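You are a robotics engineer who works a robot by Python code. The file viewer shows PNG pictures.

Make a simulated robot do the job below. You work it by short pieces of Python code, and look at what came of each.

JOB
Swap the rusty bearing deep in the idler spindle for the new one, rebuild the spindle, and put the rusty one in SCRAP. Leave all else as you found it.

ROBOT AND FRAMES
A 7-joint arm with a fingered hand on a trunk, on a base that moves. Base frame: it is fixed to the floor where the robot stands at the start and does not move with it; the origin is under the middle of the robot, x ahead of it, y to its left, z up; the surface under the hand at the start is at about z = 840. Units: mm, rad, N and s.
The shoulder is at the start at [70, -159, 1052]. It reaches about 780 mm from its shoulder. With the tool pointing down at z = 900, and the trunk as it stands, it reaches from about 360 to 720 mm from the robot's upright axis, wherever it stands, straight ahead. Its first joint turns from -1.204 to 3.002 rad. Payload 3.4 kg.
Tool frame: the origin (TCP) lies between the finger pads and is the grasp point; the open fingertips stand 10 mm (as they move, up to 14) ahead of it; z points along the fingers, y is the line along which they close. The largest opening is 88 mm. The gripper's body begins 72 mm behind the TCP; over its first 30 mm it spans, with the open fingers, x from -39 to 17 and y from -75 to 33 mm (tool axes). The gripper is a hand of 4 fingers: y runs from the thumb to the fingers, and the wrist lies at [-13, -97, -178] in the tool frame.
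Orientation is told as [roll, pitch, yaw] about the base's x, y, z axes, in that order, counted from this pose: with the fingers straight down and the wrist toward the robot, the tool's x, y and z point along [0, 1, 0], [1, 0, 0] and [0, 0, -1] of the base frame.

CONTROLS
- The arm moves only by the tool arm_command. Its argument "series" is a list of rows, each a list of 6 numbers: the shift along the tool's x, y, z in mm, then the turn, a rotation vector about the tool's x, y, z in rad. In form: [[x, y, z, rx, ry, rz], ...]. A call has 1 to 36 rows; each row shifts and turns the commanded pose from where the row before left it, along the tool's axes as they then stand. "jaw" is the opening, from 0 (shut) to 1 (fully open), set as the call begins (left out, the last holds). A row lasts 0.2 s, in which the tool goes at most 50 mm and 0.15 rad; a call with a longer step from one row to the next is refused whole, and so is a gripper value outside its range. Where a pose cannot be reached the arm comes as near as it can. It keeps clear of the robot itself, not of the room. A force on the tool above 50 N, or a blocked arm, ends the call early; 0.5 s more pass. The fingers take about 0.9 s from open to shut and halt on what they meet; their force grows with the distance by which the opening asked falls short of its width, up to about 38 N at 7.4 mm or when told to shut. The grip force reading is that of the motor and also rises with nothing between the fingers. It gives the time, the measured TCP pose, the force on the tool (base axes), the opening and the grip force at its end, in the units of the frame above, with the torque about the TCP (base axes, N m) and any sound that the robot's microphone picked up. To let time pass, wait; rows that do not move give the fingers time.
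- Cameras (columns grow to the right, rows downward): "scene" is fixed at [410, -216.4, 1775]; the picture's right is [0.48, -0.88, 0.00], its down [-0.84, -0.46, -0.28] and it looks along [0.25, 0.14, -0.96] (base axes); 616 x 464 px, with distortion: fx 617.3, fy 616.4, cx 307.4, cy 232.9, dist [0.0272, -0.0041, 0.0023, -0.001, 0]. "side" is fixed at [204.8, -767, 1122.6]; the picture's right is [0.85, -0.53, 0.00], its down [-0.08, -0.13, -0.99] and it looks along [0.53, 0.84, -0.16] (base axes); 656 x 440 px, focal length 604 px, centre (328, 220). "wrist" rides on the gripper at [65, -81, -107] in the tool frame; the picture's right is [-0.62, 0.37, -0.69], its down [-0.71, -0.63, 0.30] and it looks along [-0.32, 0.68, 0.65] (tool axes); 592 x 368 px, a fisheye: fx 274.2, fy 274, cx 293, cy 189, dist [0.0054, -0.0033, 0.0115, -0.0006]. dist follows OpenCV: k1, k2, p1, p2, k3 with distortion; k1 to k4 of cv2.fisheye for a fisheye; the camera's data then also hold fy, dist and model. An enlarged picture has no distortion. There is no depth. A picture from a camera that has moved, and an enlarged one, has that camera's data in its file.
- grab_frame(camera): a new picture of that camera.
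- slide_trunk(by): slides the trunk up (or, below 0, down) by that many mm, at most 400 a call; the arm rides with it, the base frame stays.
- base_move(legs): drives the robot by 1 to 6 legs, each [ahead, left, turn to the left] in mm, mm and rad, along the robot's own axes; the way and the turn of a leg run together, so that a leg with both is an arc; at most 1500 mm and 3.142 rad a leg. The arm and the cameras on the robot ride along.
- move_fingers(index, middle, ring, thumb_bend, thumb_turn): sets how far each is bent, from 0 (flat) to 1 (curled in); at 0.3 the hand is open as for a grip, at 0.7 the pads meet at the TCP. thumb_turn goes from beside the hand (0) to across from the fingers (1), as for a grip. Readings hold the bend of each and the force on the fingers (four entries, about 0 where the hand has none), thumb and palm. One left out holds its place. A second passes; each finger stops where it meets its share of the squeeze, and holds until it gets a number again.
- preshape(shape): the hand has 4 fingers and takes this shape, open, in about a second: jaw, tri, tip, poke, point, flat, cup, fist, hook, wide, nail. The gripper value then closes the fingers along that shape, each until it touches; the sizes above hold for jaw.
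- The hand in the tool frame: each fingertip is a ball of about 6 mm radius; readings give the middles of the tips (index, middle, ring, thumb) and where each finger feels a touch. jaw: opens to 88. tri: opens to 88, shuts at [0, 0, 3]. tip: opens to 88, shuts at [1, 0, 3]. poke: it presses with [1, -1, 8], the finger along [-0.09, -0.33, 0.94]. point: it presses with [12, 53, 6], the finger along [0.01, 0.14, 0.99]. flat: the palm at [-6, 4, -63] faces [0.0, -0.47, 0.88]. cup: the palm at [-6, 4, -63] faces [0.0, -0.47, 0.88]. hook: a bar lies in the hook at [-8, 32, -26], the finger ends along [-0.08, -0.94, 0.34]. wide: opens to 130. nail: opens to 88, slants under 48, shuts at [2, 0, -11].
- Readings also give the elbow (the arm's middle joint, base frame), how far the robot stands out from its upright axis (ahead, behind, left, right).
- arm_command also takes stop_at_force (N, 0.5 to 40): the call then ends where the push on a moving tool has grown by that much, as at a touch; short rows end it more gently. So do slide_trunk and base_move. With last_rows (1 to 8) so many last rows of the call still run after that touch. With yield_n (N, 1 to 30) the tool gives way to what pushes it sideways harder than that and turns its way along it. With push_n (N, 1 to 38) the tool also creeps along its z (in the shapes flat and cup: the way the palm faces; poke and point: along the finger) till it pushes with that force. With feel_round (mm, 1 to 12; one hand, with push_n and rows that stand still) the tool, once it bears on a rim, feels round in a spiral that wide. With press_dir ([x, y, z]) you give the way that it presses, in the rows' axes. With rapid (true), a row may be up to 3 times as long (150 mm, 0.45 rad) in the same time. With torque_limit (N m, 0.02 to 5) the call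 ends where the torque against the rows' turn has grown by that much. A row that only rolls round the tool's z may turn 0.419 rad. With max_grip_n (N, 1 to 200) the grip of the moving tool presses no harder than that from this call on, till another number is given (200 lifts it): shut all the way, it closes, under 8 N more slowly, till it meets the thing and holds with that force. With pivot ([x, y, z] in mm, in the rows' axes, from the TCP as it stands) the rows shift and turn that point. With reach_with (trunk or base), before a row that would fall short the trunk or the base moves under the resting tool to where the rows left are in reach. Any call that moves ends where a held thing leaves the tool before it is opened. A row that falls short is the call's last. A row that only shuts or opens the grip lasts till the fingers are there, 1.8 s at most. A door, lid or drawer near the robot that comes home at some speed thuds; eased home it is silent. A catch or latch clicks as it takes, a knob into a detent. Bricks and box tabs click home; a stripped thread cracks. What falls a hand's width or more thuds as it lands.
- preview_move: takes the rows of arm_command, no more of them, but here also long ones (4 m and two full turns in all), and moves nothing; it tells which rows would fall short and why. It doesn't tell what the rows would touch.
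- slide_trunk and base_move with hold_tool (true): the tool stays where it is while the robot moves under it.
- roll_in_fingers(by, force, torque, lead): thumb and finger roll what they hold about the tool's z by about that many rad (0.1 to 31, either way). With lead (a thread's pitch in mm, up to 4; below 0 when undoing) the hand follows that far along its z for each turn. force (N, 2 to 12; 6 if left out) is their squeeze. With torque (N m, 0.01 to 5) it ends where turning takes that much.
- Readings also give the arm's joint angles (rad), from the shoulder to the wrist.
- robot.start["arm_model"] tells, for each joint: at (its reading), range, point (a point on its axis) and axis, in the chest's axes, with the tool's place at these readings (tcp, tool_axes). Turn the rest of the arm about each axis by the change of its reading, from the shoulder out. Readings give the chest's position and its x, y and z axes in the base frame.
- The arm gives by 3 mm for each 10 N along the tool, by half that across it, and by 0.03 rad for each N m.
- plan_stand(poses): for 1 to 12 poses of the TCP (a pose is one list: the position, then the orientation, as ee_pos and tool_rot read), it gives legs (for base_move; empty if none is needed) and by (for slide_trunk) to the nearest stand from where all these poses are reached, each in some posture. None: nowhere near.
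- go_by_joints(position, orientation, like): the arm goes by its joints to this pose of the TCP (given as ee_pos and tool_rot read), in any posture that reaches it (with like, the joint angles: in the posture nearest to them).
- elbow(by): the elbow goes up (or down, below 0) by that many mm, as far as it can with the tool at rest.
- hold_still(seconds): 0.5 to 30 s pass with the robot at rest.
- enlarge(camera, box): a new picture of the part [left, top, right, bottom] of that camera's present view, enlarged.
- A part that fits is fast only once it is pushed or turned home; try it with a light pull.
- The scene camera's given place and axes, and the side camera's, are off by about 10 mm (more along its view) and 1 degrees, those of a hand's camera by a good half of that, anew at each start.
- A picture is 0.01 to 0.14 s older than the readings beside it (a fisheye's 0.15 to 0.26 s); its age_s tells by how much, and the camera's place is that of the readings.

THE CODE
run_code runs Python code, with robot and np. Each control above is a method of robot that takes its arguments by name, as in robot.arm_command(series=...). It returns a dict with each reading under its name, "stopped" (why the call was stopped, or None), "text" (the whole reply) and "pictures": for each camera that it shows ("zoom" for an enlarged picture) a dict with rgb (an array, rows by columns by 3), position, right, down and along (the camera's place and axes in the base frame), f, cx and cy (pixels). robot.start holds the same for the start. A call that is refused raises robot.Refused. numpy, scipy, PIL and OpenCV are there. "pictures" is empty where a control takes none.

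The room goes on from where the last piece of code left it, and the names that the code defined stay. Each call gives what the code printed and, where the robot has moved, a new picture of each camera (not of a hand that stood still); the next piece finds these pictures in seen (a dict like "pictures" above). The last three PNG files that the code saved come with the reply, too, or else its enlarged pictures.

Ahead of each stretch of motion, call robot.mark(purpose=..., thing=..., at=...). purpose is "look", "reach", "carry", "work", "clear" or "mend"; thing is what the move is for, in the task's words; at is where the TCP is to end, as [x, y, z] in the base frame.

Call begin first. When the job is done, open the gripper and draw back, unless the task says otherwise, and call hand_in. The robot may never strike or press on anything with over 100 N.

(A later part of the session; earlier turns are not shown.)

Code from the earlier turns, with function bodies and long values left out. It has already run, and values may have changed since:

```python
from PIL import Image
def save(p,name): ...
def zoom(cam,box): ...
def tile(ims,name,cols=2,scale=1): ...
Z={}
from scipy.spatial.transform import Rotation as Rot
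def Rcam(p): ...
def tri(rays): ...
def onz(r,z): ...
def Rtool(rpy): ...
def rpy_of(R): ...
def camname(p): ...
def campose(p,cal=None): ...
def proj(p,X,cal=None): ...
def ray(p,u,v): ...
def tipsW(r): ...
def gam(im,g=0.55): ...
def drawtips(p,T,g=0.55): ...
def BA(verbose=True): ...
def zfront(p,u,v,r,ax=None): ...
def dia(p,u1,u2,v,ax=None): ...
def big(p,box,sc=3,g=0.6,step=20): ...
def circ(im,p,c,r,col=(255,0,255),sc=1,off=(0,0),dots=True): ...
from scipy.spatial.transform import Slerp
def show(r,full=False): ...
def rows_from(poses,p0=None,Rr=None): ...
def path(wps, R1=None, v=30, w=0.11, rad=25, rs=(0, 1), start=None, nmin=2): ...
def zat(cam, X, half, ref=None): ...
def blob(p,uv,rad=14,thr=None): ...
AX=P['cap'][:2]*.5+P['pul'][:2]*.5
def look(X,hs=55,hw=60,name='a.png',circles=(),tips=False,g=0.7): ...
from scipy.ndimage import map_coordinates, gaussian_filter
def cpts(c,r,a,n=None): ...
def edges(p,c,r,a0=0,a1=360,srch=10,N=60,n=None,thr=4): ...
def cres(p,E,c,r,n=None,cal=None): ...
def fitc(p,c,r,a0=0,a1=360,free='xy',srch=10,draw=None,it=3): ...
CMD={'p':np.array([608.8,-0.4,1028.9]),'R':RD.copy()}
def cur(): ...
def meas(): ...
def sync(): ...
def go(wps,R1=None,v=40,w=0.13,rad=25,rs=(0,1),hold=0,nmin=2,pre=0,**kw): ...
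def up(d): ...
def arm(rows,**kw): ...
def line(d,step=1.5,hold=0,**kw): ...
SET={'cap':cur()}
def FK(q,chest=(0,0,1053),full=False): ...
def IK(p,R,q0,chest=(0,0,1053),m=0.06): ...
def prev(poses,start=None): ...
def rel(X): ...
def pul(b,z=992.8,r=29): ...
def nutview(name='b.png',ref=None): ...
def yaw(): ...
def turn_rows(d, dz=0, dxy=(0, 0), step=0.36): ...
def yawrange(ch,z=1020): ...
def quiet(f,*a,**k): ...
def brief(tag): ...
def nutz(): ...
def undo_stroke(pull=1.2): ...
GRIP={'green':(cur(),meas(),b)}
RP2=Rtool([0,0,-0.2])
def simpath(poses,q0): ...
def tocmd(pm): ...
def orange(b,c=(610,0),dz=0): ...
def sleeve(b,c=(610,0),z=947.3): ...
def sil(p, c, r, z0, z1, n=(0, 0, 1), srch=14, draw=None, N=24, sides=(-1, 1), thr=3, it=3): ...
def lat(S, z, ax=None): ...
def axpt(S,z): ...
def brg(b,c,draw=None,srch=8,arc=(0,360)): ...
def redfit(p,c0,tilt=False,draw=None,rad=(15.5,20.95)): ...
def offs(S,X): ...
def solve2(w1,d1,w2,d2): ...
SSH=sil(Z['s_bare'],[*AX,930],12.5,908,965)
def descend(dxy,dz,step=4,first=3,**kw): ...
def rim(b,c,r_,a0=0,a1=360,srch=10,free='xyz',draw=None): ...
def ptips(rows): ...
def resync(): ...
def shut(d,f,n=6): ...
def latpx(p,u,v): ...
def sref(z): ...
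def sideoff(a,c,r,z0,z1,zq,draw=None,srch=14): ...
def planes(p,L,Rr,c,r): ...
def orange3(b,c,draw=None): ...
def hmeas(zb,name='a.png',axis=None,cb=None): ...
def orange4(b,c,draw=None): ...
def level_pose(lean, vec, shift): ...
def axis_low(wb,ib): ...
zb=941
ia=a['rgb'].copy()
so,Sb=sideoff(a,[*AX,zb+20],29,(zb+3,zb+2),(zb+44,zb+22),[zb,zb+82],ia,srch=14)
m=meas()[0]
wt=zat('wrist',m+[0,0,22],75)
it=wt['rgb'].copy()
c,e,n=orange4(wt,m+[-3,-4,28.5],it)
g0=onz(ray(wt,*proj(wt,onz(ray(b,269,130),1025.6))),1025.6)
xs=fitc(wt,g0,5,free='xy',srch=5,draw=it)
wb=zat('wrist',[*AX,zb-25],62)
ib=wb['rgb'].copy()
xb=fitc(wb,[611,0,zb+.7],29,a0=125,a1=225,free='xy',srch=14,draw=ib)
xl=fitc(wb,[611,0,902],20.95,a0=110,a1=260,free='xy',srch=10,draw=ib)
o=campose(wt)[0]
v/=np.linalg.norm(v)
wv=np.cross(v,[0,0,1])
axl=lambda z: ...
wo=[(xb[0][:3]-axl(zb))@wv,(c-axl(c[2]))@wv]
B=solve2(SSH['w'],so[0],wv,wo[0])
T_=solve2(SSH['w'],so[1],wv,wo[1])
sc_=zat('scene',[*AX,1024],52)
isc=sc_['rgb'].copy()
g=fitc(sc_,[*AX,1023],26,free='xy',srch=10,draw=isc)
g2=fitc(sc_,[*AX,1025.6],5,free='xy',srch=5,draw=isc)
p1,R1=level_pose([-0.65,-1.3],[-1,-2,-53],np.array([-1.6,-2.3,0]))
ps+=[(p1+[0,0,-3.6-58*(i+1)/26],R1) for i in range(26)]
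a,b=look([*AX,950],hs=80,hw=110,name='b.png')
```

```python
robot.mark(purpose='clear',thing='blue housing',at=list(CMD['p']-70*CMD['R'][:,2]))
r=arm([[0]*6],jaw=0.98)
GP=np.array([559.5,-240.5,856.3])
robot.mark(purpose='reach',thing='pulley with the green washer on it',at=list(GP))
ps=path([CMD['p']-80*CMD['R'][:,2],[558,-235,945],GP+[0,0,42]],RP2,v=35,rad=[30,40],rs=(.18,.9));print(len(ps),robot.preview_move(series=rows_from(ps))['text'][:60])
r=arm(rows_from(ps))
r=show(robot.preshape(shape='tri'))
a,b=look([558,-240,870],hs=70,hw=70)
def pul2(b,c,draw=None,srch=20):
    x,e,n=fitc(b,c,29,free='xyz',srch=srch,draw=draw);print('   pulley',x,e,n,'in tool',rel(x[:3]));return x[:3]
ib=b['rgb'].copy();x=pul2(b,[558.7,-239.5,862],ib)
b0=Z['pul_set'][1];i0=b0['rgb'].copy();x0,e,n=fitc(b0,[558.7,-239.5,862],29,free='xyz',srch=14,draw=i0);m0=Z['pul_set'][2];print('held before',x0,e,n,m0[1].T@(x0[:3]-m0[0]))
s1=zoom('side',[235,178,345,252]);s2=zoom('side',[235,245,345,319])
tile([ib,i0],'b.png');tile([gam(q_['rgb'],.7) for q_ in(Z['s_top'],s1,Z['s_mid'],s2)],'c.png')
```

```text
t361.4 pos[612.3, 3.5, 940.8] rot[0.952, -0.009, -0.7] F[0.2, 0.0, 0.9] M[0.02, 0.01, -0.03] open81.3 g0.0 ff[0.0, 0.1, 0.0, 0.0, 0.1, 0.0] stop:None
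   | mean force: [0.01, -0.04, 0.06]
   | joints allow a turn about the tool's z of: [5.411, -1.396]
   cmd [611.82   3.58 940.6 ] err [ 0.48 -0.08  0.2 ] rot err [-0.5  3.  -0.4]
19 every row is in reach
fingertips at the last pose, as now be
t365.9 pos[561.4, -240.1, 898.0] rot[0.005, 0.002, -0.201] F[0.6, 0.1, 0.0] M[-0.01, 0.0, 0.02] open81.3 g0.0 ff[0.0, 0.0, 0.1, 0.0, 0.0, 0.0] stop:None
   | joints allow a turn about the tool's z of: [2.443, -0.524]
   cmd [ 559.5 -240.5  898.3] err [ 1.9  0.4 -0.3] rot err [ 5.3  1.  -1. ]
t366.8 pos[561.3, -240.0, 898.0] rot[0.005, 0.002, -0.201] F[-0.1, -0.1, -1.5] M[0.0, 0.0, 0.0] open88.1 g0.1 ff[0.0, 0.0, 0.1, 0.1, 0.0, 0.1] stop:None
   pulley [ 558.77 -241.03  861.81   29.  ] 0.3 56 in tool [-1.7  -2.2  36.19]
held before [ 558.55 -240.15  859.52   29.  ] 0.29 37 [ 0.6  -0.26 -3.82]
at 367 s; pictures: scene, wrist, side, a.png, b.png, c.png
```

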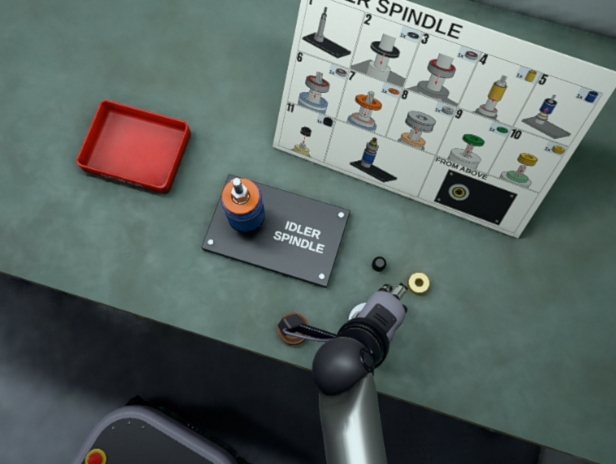

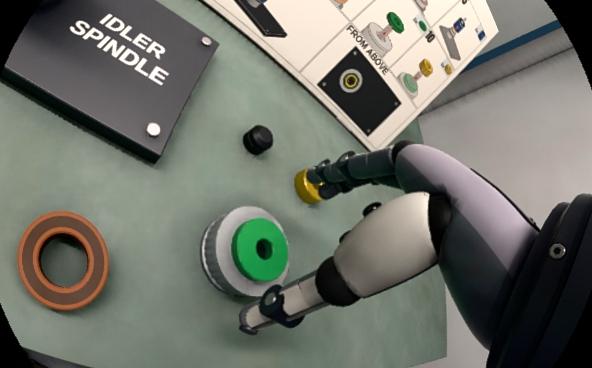

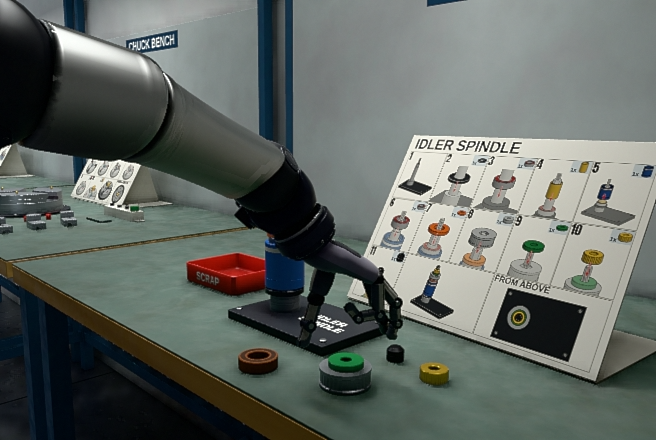

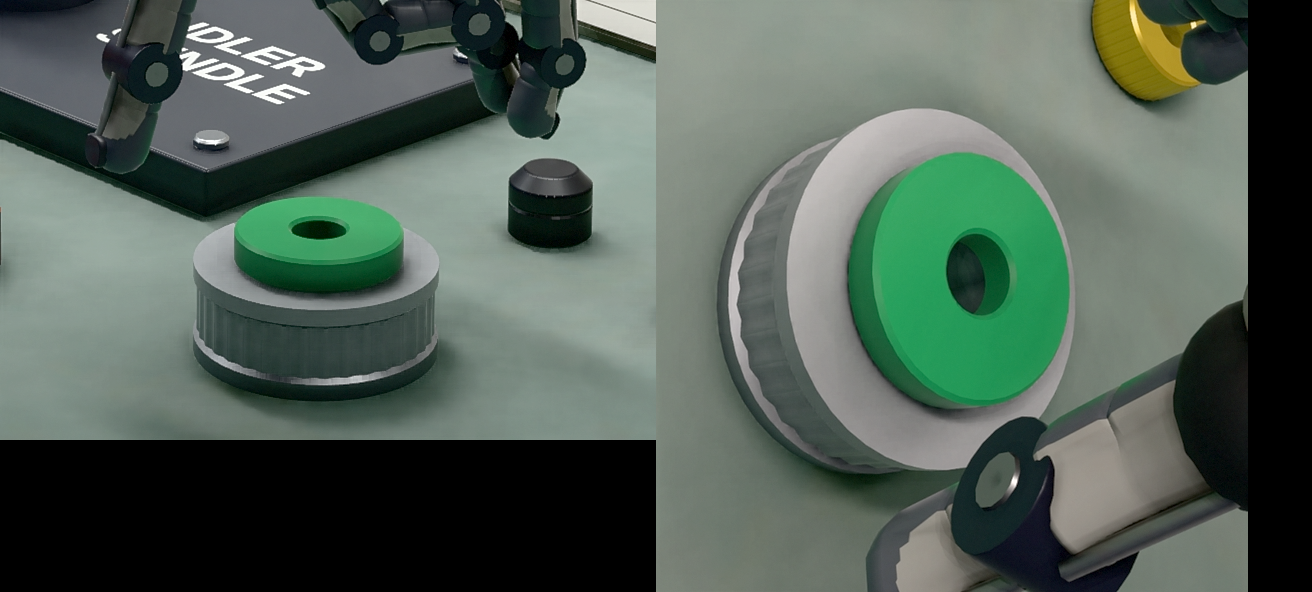

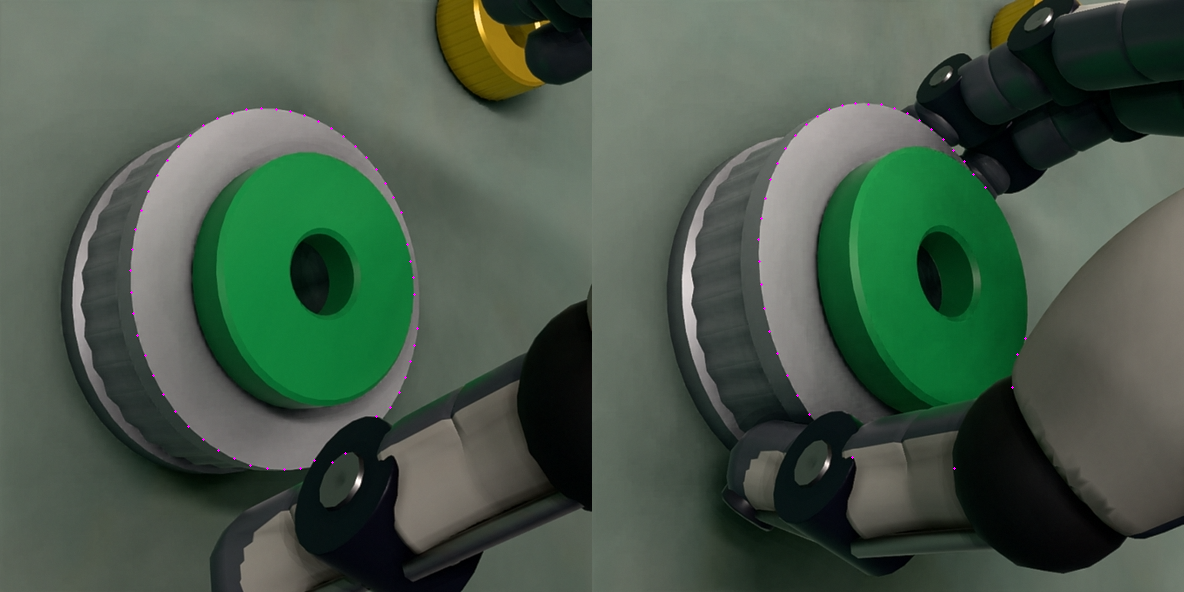

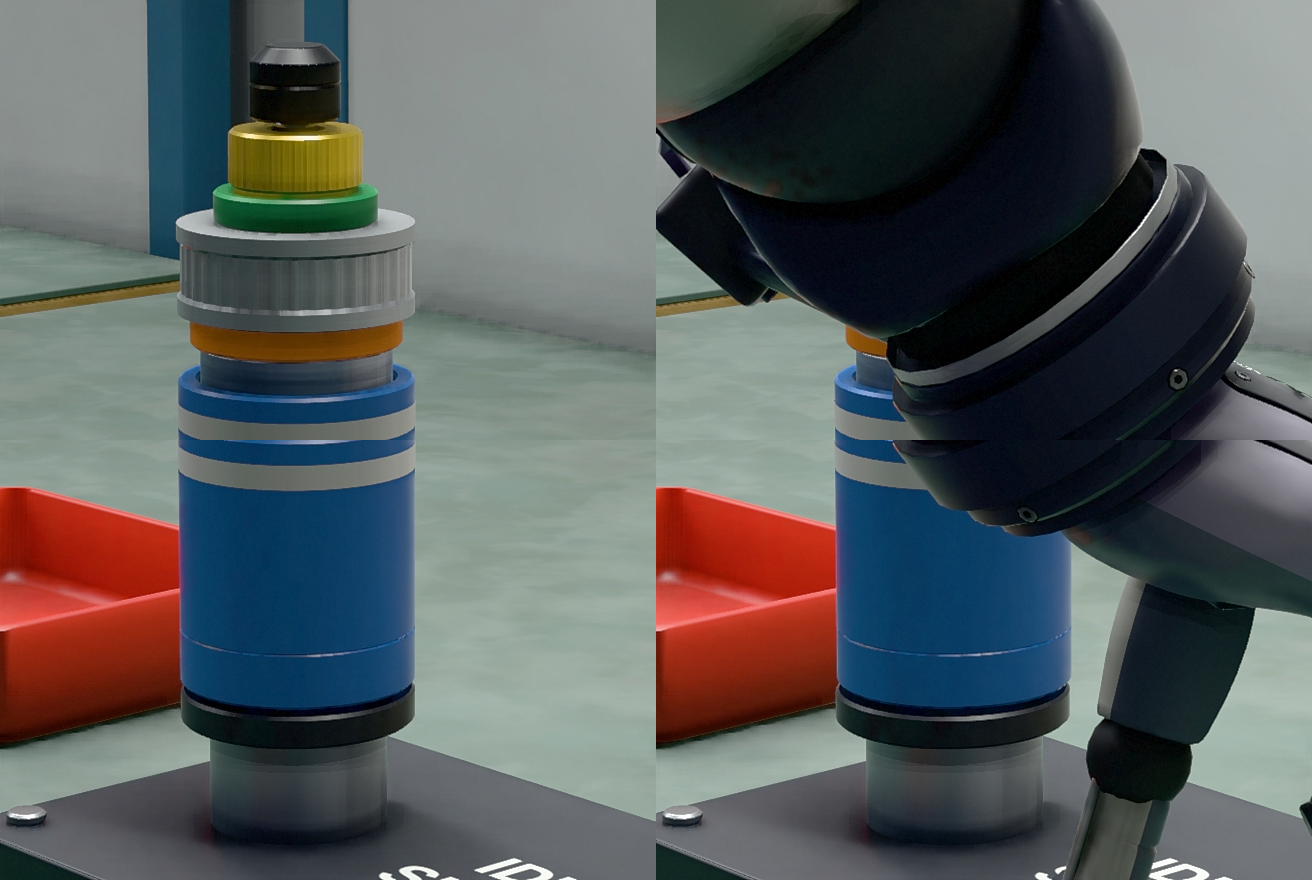

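```python
r=go([CMD['p']+RP2@np.array([-1.6,-1.5,41.3])],v=14,jaw=0.86)
a,b=look([558,-240,862],hs=70,hw=80);x=pul2(b,[558.7,-240.5,861.5],srch=14)
```

```text
t368.8 pos[559.4, -241.6, 855.4] rot[0.005, 0.002, -0.201] F[0.1, 0.1, 1.1] M[0.04, 0.0, -0.01] open75.0 g0.0 ff[0.0, 0.0, 0.1, 0.0, 0.0, 0.0] stop:None
   | joints allow a turn about the tool's z of: [2.443, -0.524]
   cmd [ 557.71 -241.77  857.  ] err [ 1.69  0.17 -1.6 ] rot err [ 5.3  1.  -1. ]
   pulley [ 557.79 -241.85  862.4    29.  ] 0.25 37 in tool [-0.53 -1.54 -7.  ]
at 369 s; pictures: scene, wrist, side, a.png
```

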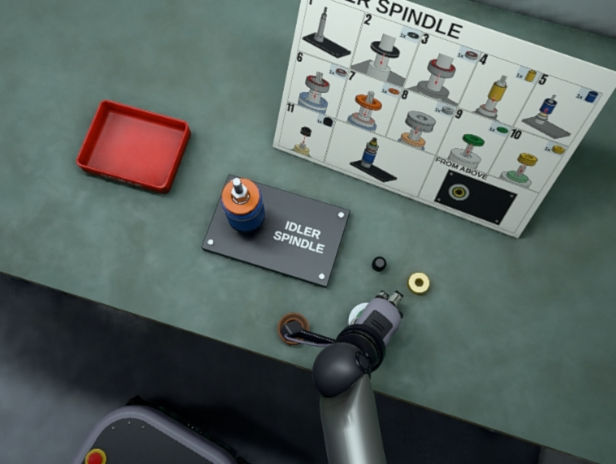

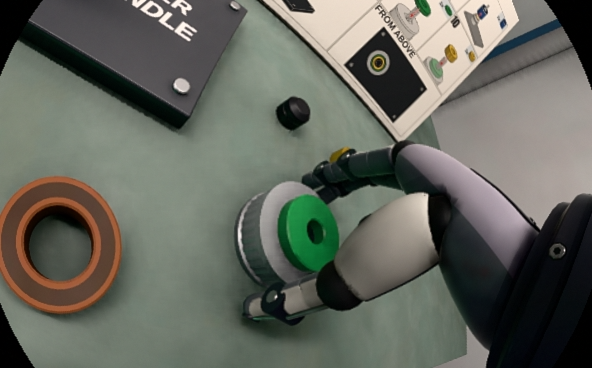

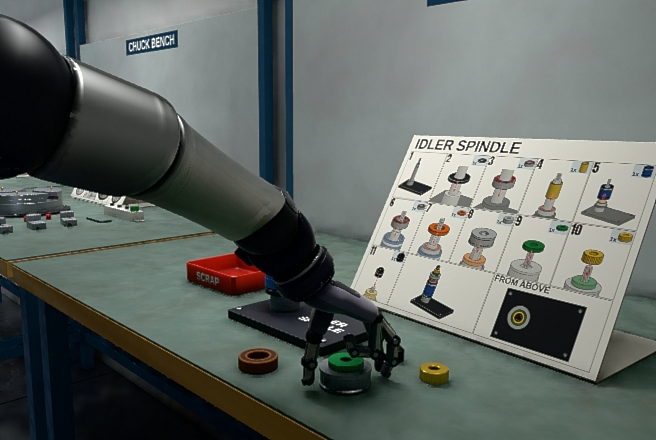

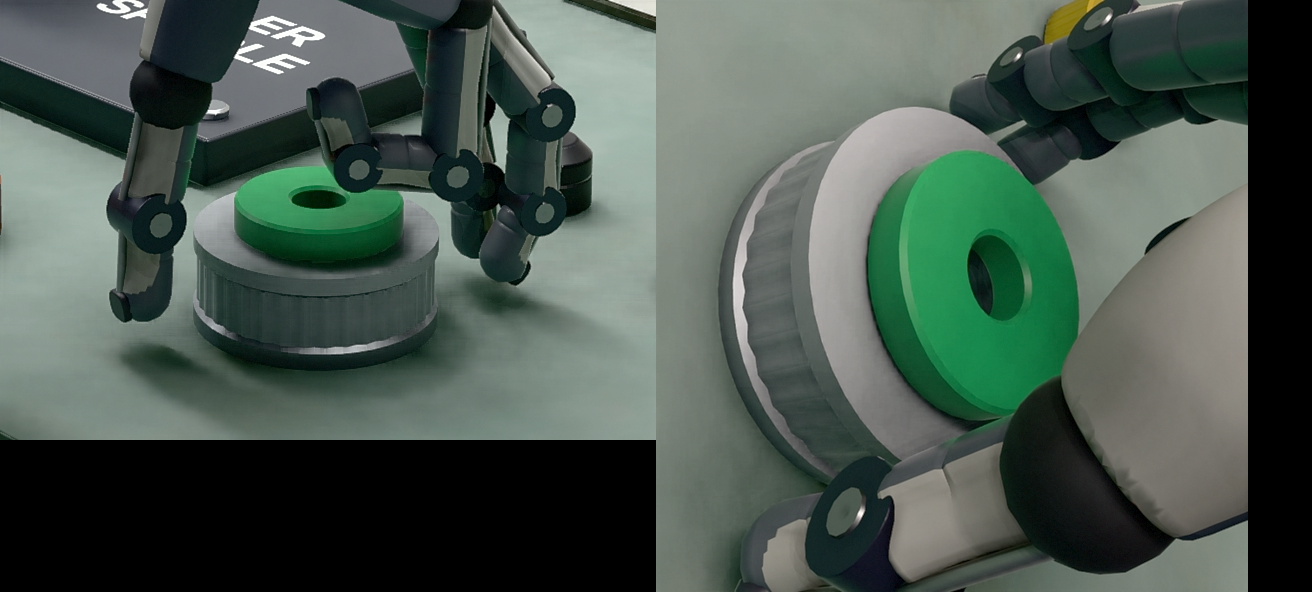

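```python
r=shut(RP2@np.array([-0.5,-0.8,-0.4]),14)
a,b=look([558,-240,862],hs=70,hw=80,name='b.png')
if min(r['finger forces'][0],r['finger forces'][1],r['finger forces'][4])>3 and r['opening']>44:
    robot.mark(purpose='carry',thing='pulley with the green washer on it',at=[610,0,987])
    top=np.array([610.0,0.0,1050]);RD2=Rtool([-0.003,0,-0.006])
    ps=path([CMD['p']+[0,0,110],[585,-130,1060],top+[0,0,20],top],RD2,v=30,rad=[60,60,16]);print(len(ps),robot.preview_move(series=rows_from(ps))['text'][:60])
    r=arm(rows_from(ps))
    a,b=look([*AX,1015],hs=62,hw=80)
    a0,b0=Z['pul_above'][:2];tile([gam(a0['rgb'],.7),gam(b0['rgb'],.7)],'c.png')
```

```text
t370.7 pos[559.4, -241.6, 855.1] rot[0.005, 0.002, -0.201] F[0.1, 0.4, 0.2] M[0.01, 0.02, 0.0] open49.7 g13.7 ff[6.7, 6.3, 0.0, 0.0, 13.0, 0.0] stop:None
   | mean force: [-0.12, 0.11, 0.21]
   | touch: [[7.3, 28.4, 3.4], [-6.8, 28.3, 2.5], -, [-0.6, -27.2, 3.5]]
   | joints allow a turn about the tool's z of: [2.443, -0.524]
   cmd [ 556.83 -242.1   857.4 ] err [ 2.57  0.5  -2.3 ] rot err [ 5.3  1.  -1. ]
18 every row is in reach
fingertips at the last pose, as now be
t374.9 pos[613.2, -0.3, 1050.2] rot[-0.003, 0.003, -0.01] F[1.1, 0.3, -2.5] M[-0.01, -0.01, 0.04] open49.5 g14.5 ff[6.7, 6.2, 0.0, 0.0, 12.8, 0.0] stop:None
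   | touch: [[7.0, 28.7, 2.9], [-6.8, 28.4, 2.9], -, [0.5, -26.7, 3.1]]
   | joints allow a turn about the tool's z of: [1.047, -0.524]
   cmd [ 610.   -0. 1050.] err [ 3.2 -0.3  0.2] rot err [ 0.  3. -4.]
at 375 s; pictures: scene, wrist, side, b.png, a.png, c.png
```

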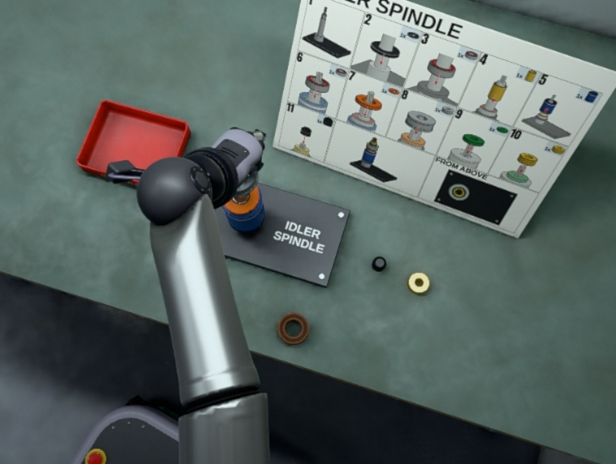

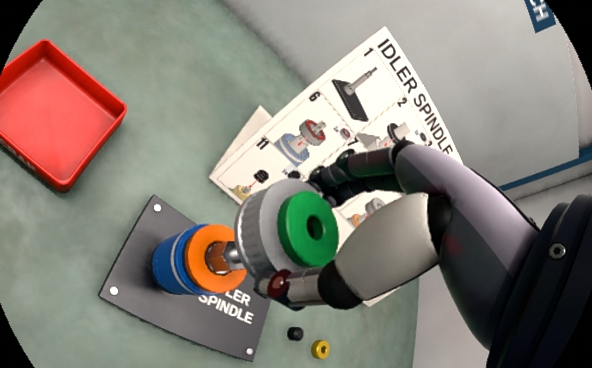

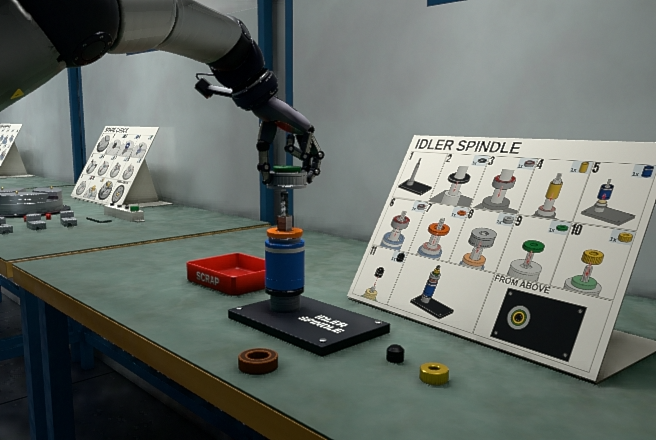

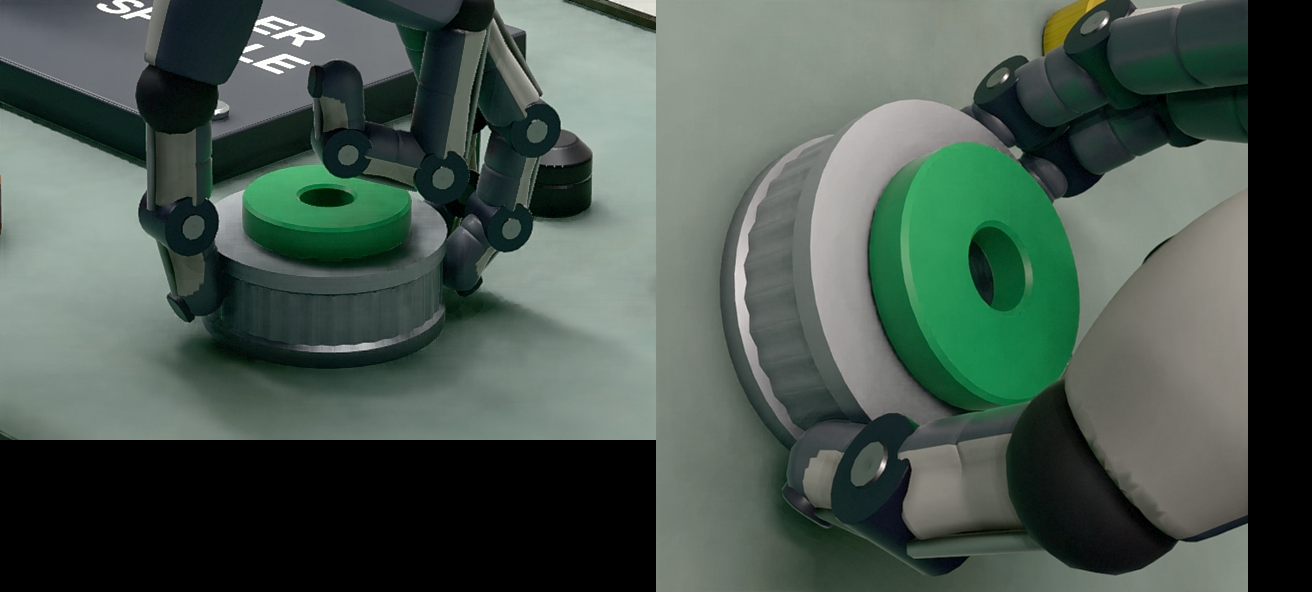

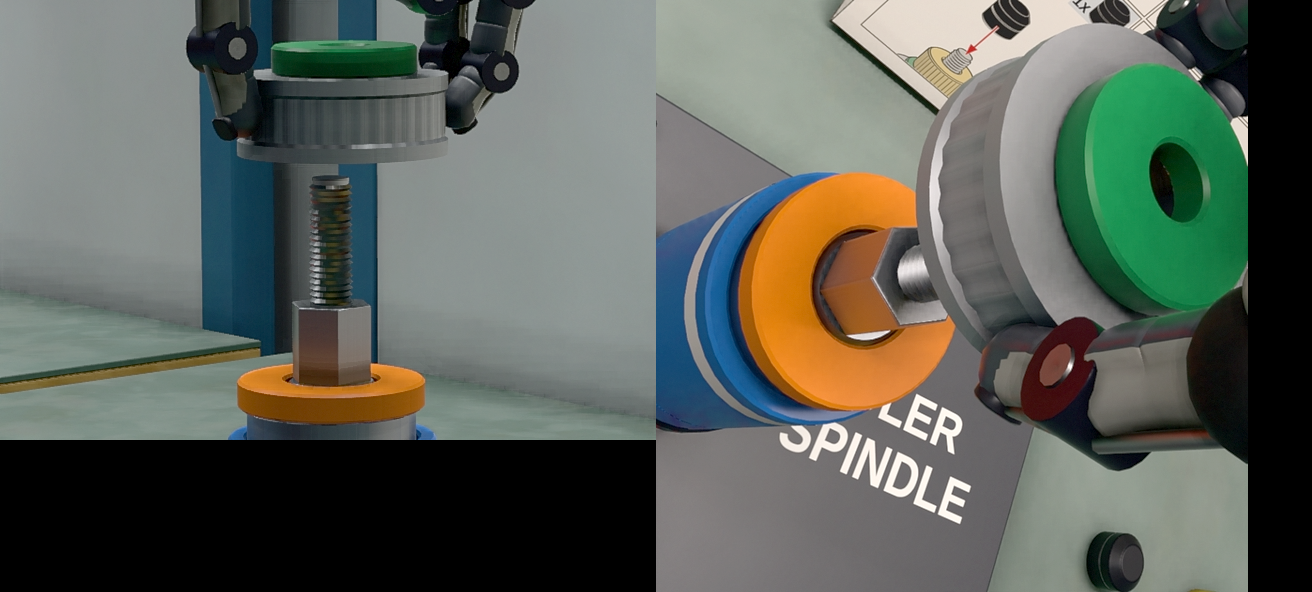

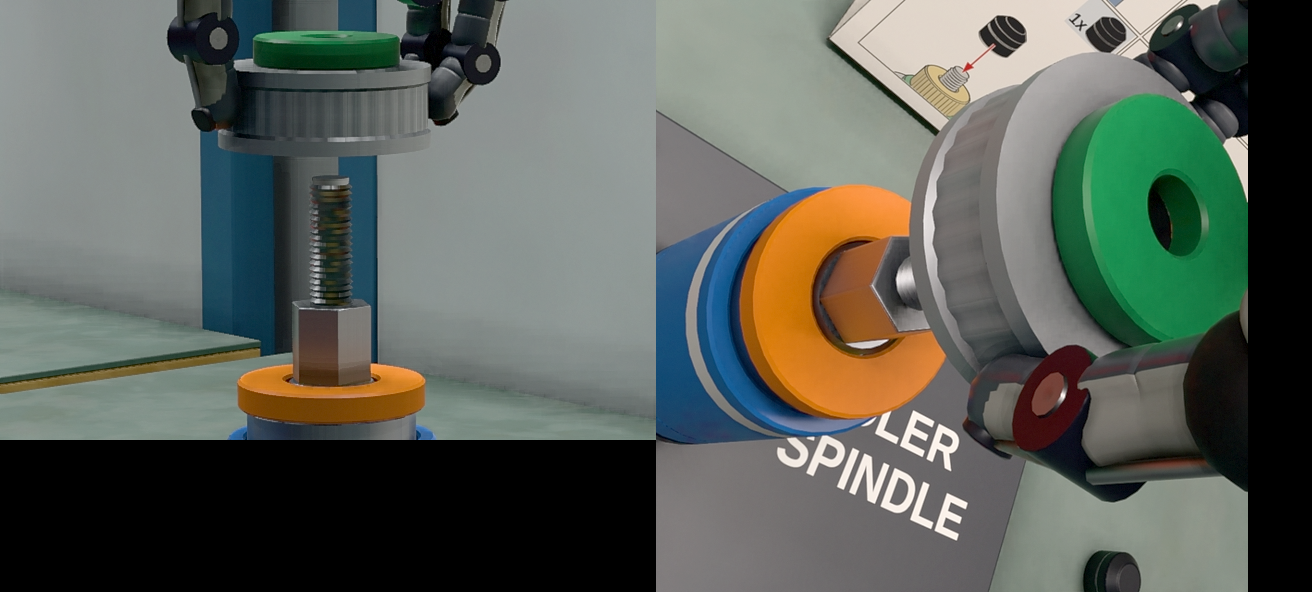

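```python
wt=zat('wrist',meas()[0]+[0,0,8],66);it=wt['rgb'].copy()
m=meas()[0];xp=fitc(wt,m+[1,-.3,6.3],29,a0=-40,a1=200,free='xyz',srch=14,draw=it);print('pulley',xp)
xg=fitc(wt,xp[0][:3]+[0,-.8,7.3],20,a0=-130,a1=50,free='xy',srch=10,draw=it);print('green',xg)
wb=zat('wrist',[*AX,990],46);ib=wb['rgb'].copy()
c,e,n=fitc(wb,[610.5,0,970.3],26,a0=-20,a1=50,free='xy',srch=16);print(c,e,n)
tile([it,big(wb,(0,0,592,592),2,g=.8,step=40)],'a.png')
print(zfront(a,331,164,29),zfront(a,331,81,29))
```

```text
pulley (array([ 615.49,    1.39, 1055.36,   29.  ]), 0.21, 47)
green (array([ 616.2 ,   -0.07, 1062.66,   20.  ]), 0.47, 54)
[609.64  -0.42 970.3   26.  ] 0.37 48
1034.2537869620967 1056.209423388574
at 375 s; pictures: none, as the robot has not moved
```

```python
Image.fromarray(big(wb,(0,0,592,592),2,g=.8,step=40)).save('d.png');Image.fromarray(it).save('e.png')
```

```text
at 375 s; pictures: d.png, e.png
```

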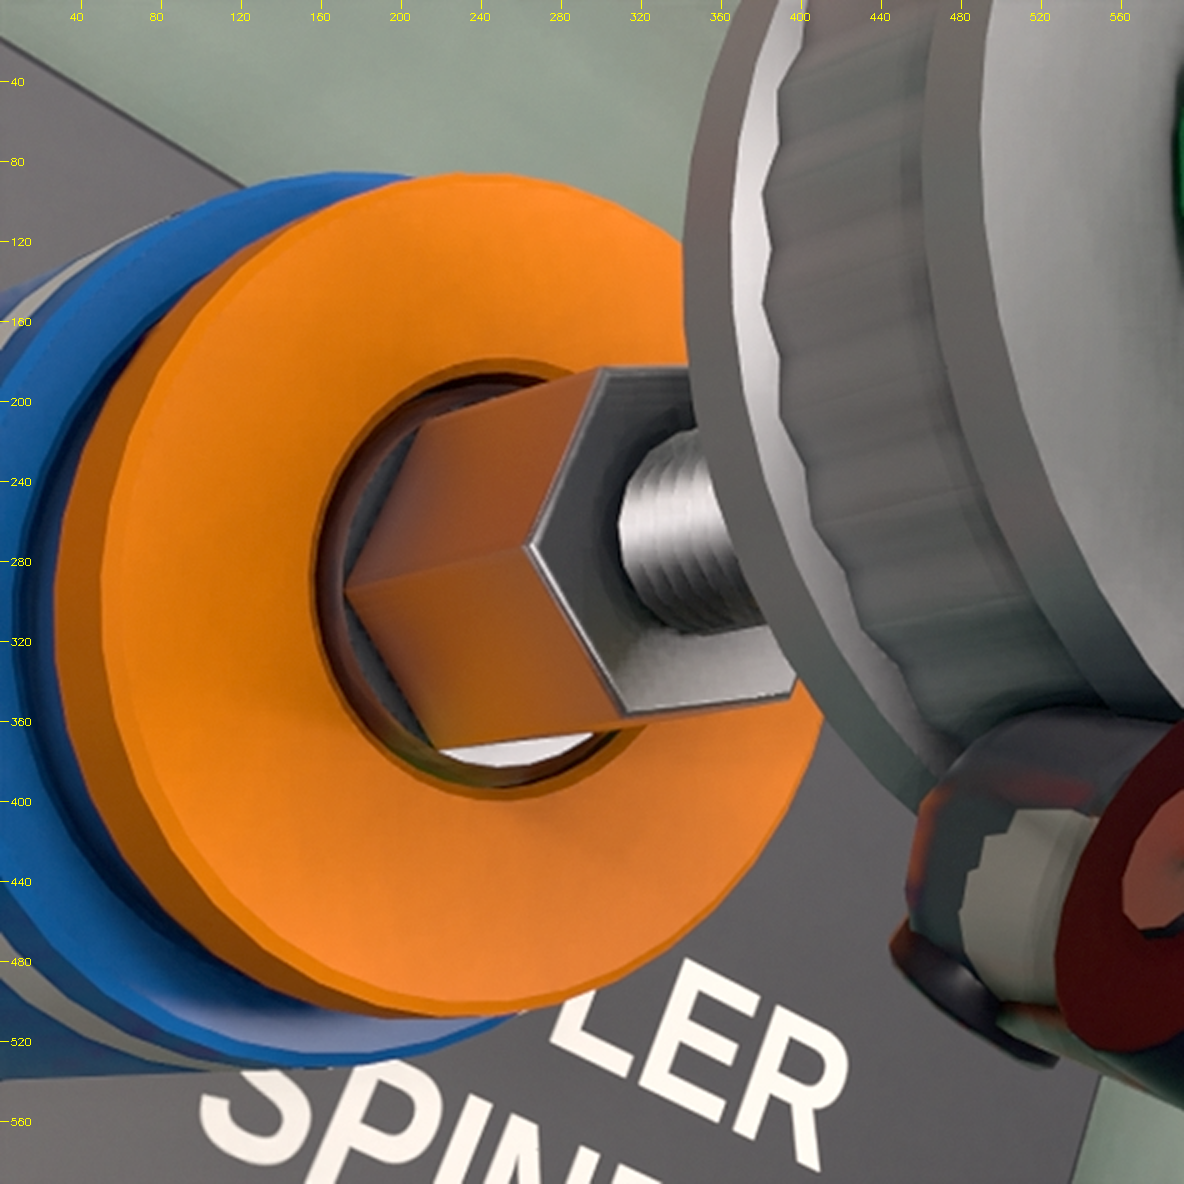

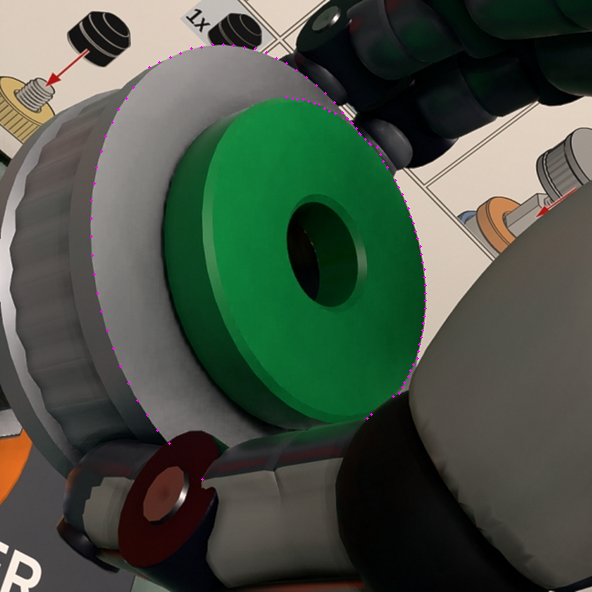

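```python
V=np.array([onz(ray(wb,*q_),992.2) for q_ in((301.3,183),(263,272),(311,357.5),(395,348))]);hc=(V[0]+V[3])/2;print(V,hc,np.linalg.norm(V-hc,axis=1),np.degrees(np.arctan2(*(V-hc)[:,[1,0]].T)))
Vb=np.array([onz(ray(wb,*q_),970.0) for q_ in((210,213),(172,297),(219.5,374))]);hb=Vb[0]+Vb[2]-Vb[1];print('base',hb)
o=campose(wt)[0];v=hc-o;v[2]=0;v/=np.linalg.norm(v);wv=np.cross(v,[0,0,1])
dp=(xp[0][:3]-hc)@wv;dg=(xg[0][:3]-hc)@wv;print(wv,dp,dg)
sp=latpx(a,342.5,120)[0]-sref(1040);sg=latpx(a,344,60)[0]-sref(1060);print(sp,sg)
OP=solve2(SSH['w'],sp,wv,dp);OG=solve2(SSH['w'],sg,wv,dg);print('pulley off',OP,'green off',OG)
def teeth(b,c):
    ang=np.radians(np.arange(95,175,.25));im=gaussian_filter(b['rgb'].astype(float).mean(2),1);out=[]
    for t in ang:
        rr=np.arange(26.5,28.9,.05);uv=proj(b,np.c_[c[0]+rr*np.cos(t),c[1]+rr*np.sin(t),np.full(len(rr),c[2]-18)])
        out.append(map_coordinates(im,[uv[:,1],uv[:,0]],order=1).mean())
    out=np.array(out);out-=gaussian_filter(out,25);best=max((abs((out*np.hanning(len(out))*np.exp(-1j*N*ang)).sum()),N) for N in range(20,60));return out,ang,best
b0=GRIP['pulley'][3];c0=fitc(b0,[610.5,-.66,993.4],29,free='xyz',srch=6)[0][:3]
wn=zat('wrist',meas()[0]+[0,0,0],80)
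for nm,(bb,cc) in dict(first=(b0,c0),now=(wn,xp[0][:3])).items():
    out,ang,best=teeth(bb,cc);print(nm,best,[ (N,round(float(np.degrees(np.angle((out*np.hanning(len(out))*np.exp(-1j*N*(ang-2.36))).sum()))/N),2)) for N in(30,32,36,40)])
```

```text
[[613.29  10.05 992.2 ]
 [602.16   7.62 992.2 ]
 [598.48  -3.1  992.2 ]
 [606.09 -11.66 992.2 ]] [609.69  -0.81 992.2 ] [11.43 11.3  11.45 11.43] [  71.64  131.81 -168.44 -108.36]
base [610.03  -1.1  970.  ]
[-0.65 -0.76  0.  ] -5.4349011356948855 -4.776280089671259
3.3949999999999996 3.8449999999999998
pulley off [5.25 2.67] green off [5.29 1.77]
first (np.float64(714.4778271300258), 35) [(30, -3.64), (32, -3.12), (36, -2.14), (40, -1.18)]
now (np.float64(669.070893818385), 34) [(30, -3.05), (32, -2.67), (36, -1.88), (40, -1.07)]
at 375 s; pictures: 609_zoom.png
```

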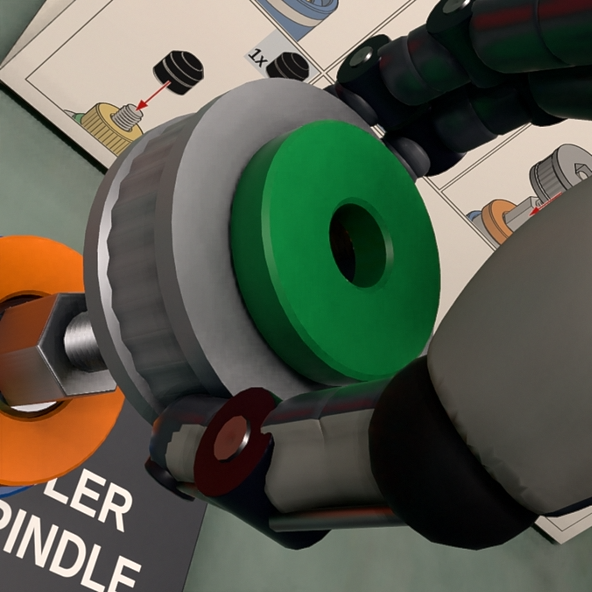

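```python
def ornear(wb,draw=None):
    x,e,n=fitc(wb,[610,-.6,963.7],26,a0=85,a1=200,free='xy',srch=12,draw=draw);return x[:3],e,n
wo_=zat('wrist',[*AX,975],60);io=wo_['rgb'].copy();oc,e,n=ornear(wo_,io);OREF=(oc-hc)@wv;print(oc,e,n,'orange vs hex',OREF)
p0=CMD['p'].copy();d=np.array([-4.4,-2.2,0])
ps=[(p0+d*.55+[0,0,-1],RD2),(p0+d+[0,0,-3],RD2)]+[(p0+d+[0,0,-3-24*(i+1)/6],RD2) for i in range(6)]
r=arm(rows_from(ps),stop_at_force=4)
def pmeas(name='a.png'):
    m=meas()[0];a=zat('side',[*AX,m[2]-12],55)
    wt=zat('wrist',m+[0,0,8],66);it=wt['rgb'].copy()
    xp=fitc(wt,m+[2.3,1.7,5.2],29,a0=-40,a1=200,free='xyz',srch=14,draw=it)
    xg=fitc(wt,xp[0][:3]+[.7,-1.4,7.3],20,a0=-130,a1=50,free='xy',srch=10,draw=it);print('pulley',xp,'green',xg)
    wo_=zat('wrist',[*AX,975],60);io=wo_['rgb'].copy();oc,e,n=ornear(wo_,io);print('orange',oc,e,n)
    o=campose(wt)[0];v=oc-o;v[2]=0;v/=np.linalg.norm(v);wv=np.cross(v,[0,0,1])
    dp=(xp[0][:3]-oc)@wv+OREF;dg=(xg[0][:3]-oc)@wv+OREF;print('wrist off',wv,dp,dg)
    tile([it,io],name);Image.fromarray(big(a,(180,90,480,330),4)).save('b.png');return a,wv,dp,dg
a,wv,dp,dg=pmeas()
```

```text
[609.56  -0.53 963.7 ] 0.22 60 orange vs hex -0.12646423804873824
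t377.1 pos[609.4, -2.0, 1021.7] rot[-0.003, 0.003, -0.01] F[0.0, 0.1, -1.8] M[-0.02, -0.01, -0.03] open49.5 g14.2 ff[6.7, 6.3, 0.0, 0.1, 12.9, 0.1] stop:None
   | touch: [[7.2, 29.5, 2.8], [-7.5, 28.0, 2.5], -, [0.4, -26.4, 2.7]]
   | joints allow a turn about the tool's z of: [1.222, -0.524]
   cmd [ 605.6   -2.2 1023. ] err [ 3.8  0.2 -1.3] rot err [ 0.  3. -4.]
pulley (array([ 611.27,   -1.13, 1028.38,   29.  ]), 0.27, 46) green (array([ 612.01,   -2.56, 1035.68,   20.  ]), 0.5, 58)
orange [609.99  -1.08 963.7 ] 0.27 60
wrist off [-0.61 -0.79  0.  ] -0.8780160379687416 -0.20092507116704794
at 377 s; pictures: scene, wrist, side, a.png, b.png
```

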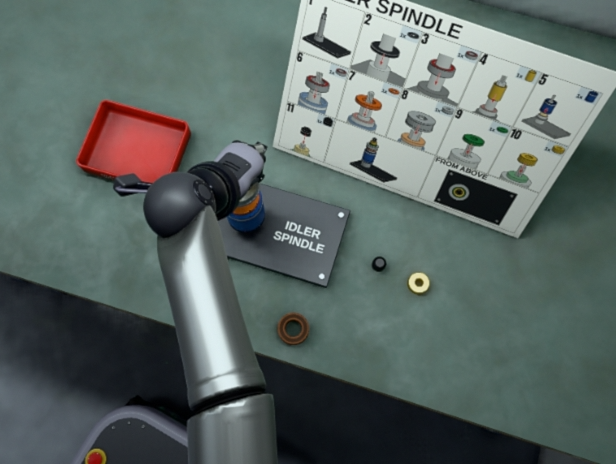

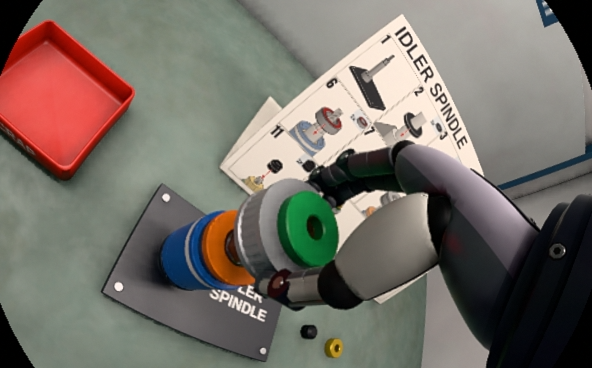

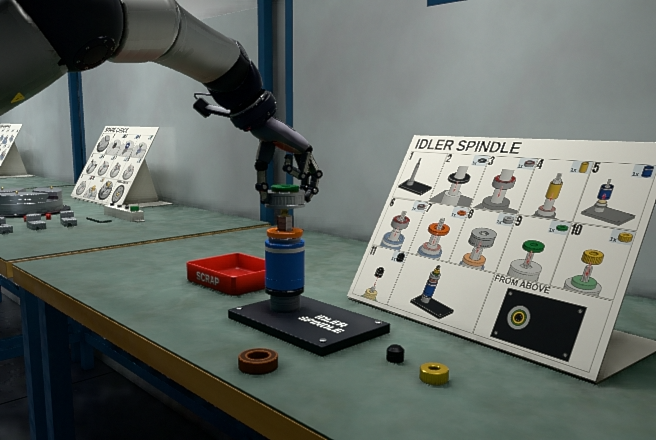

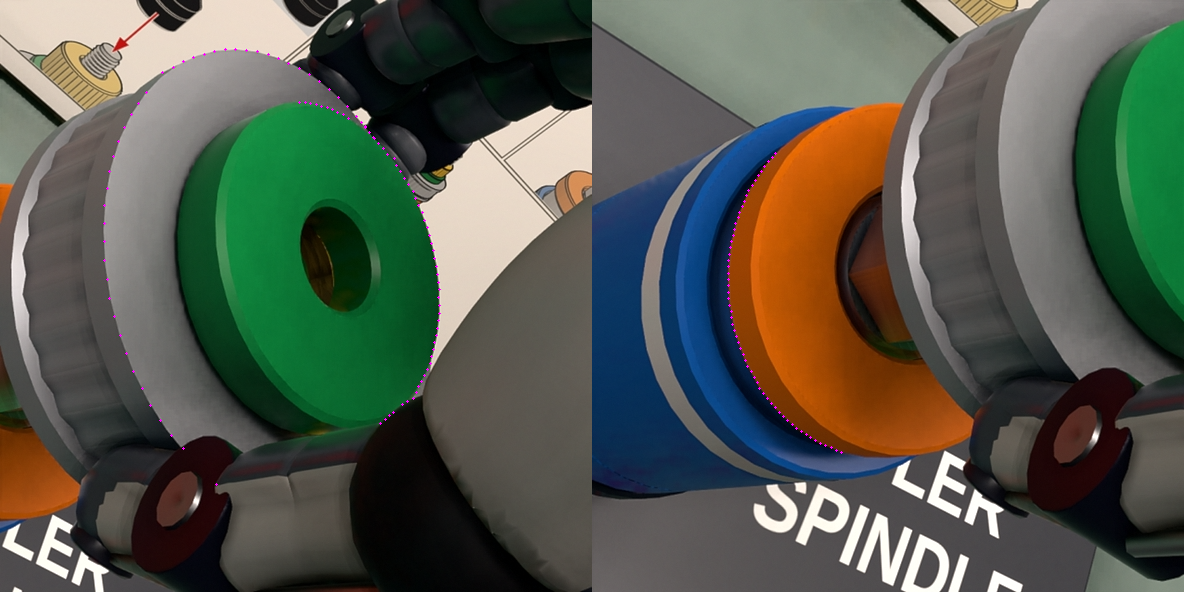

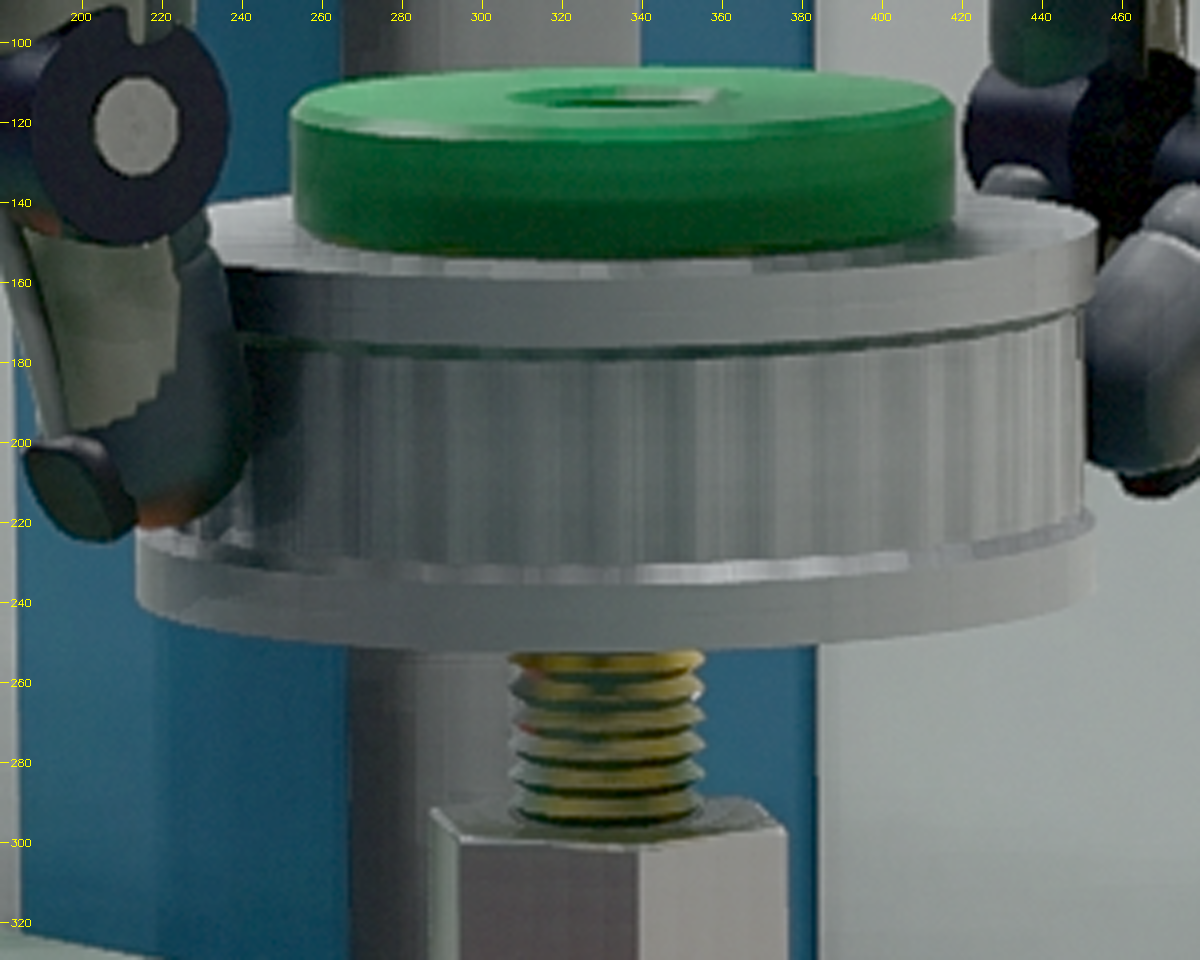

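```python
import inspect
print(cur(), meas())
print(list(Z.keys()))
print(SET)
```

```text
(array([ 605.6,   -2.2, 1023. ]), array([[ 0.01,  1.  , -0.  ],
       [ 1.  , -0.01, -0.  ],
       [-0.  ,  0.  , -1.  ]])) (array([ 609.4,   -2. , 1021.7]), array([[ 0.01,  1.  , -0.  ],
       [ 1.  , -0.01, -0.  ],
       [-0.  , -0.  , -1.  ]]))
['s_top', 's_mid', 's_new', 's_pl', 'c_top', 'c_new', 'c_pl', 'c_tray', 'w_top', 'w_new', 'w_pl', 'w_tray', 's_hand', 'c_hand', 'w_th', 'w_fi', 's_h2', 'w2', 's2', 'w2b', 'w2c', 's2c', 'w3', 's3', 'cap_set', 's4', 'w4', 'c_cap', 's_cap', 'nut_free', 'nut_above', 'nut_set', 'pul_above', 's_hex', 'pul_set', 'c_pul', 's_pul', 'h_above', 's_sl', 'h_above_w', 'h_set', 'h_rel', 'sl_above', 's_bare', 'sl_set', 'sl_rel', 'ru_above', 'ru_set']
{'cap': (array([ 650. , -215. ,  850.2]), array([[ 0.,  1.,  0.],
       [ 1.,  0.,  0.],
       [ 0.,  0., -1.]])), 'nut': (array([ 655. , -280. ,  853.6]), array([[ 0.3 ,  0.96,  0.  ],
       [ 0.96, -0.3 ,  0.  ],
       [-0.  ,  0.  , -1.  ]])), 'pulley': (array([ 560. , -240. ,  855.7]), array([[ 0.2 ,  0.98, -0.  ],
       [ 0.98, -0.2 ,  0.  ],
       [-0.  ,  0.  , -1.  ]])), 'housing': (array([505. , 140. , 892.8]), array([[ 0.32,  0.76,  0.56],
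       [ 0.38, -0.64,  0.66],
       [ 0.87, -0.  , -0.5 ]])), 'sleeve': (array([470. ,  62. , 874.3]), array([[ 0.32,  0.76,  0.56],
       [ 0.38, -0.64,  0.66],
       [ 0.87, -0.  , -0.5 ]])), 'rusty': (array([ 500. , -150. ,  851.1]), array([[ 0.49,  0.76,  0.42],
       [ 0.58, -0.64,  0.49],
       [ 0.64, -0.  , -0.76]]))}
at 377 s; pictures: none, as the robot has not moved
```

```python
robot.mark(purpose="carry",thing="pulley with green washer",at=[608.5,-2,987])
r=descend([-0.9,-0.1],38,step=2,stop_at_force=5)
a,b=look([*AX,990],55,60)
```

```text
t381.4 pos[607.8, -3.5, 986.7] rot[-0.003, 0.001, -0.01] F[1.7, -1.2, 0.4] M[0.03, -0.03, -0.03] open49.6 g13.6 ff[7.4, 7.3, 0.0, 0.0, 12.4, 0.0] stop:None
   | touch: [[7.9, 29.4, 4.1], [-5.8, 29.0, 3.4], -, [-0.3, -26.7, 3.4]]
   | joints allow a turn about the tool's z of: [1.222, -0.698]
   cmd [604.7  -2.3 985. ] err [ 3.1 -1.2  1.7] rot err [ 0.  1. -4.]
at 381 s; pictures: scene, wrist, side, a.png
```

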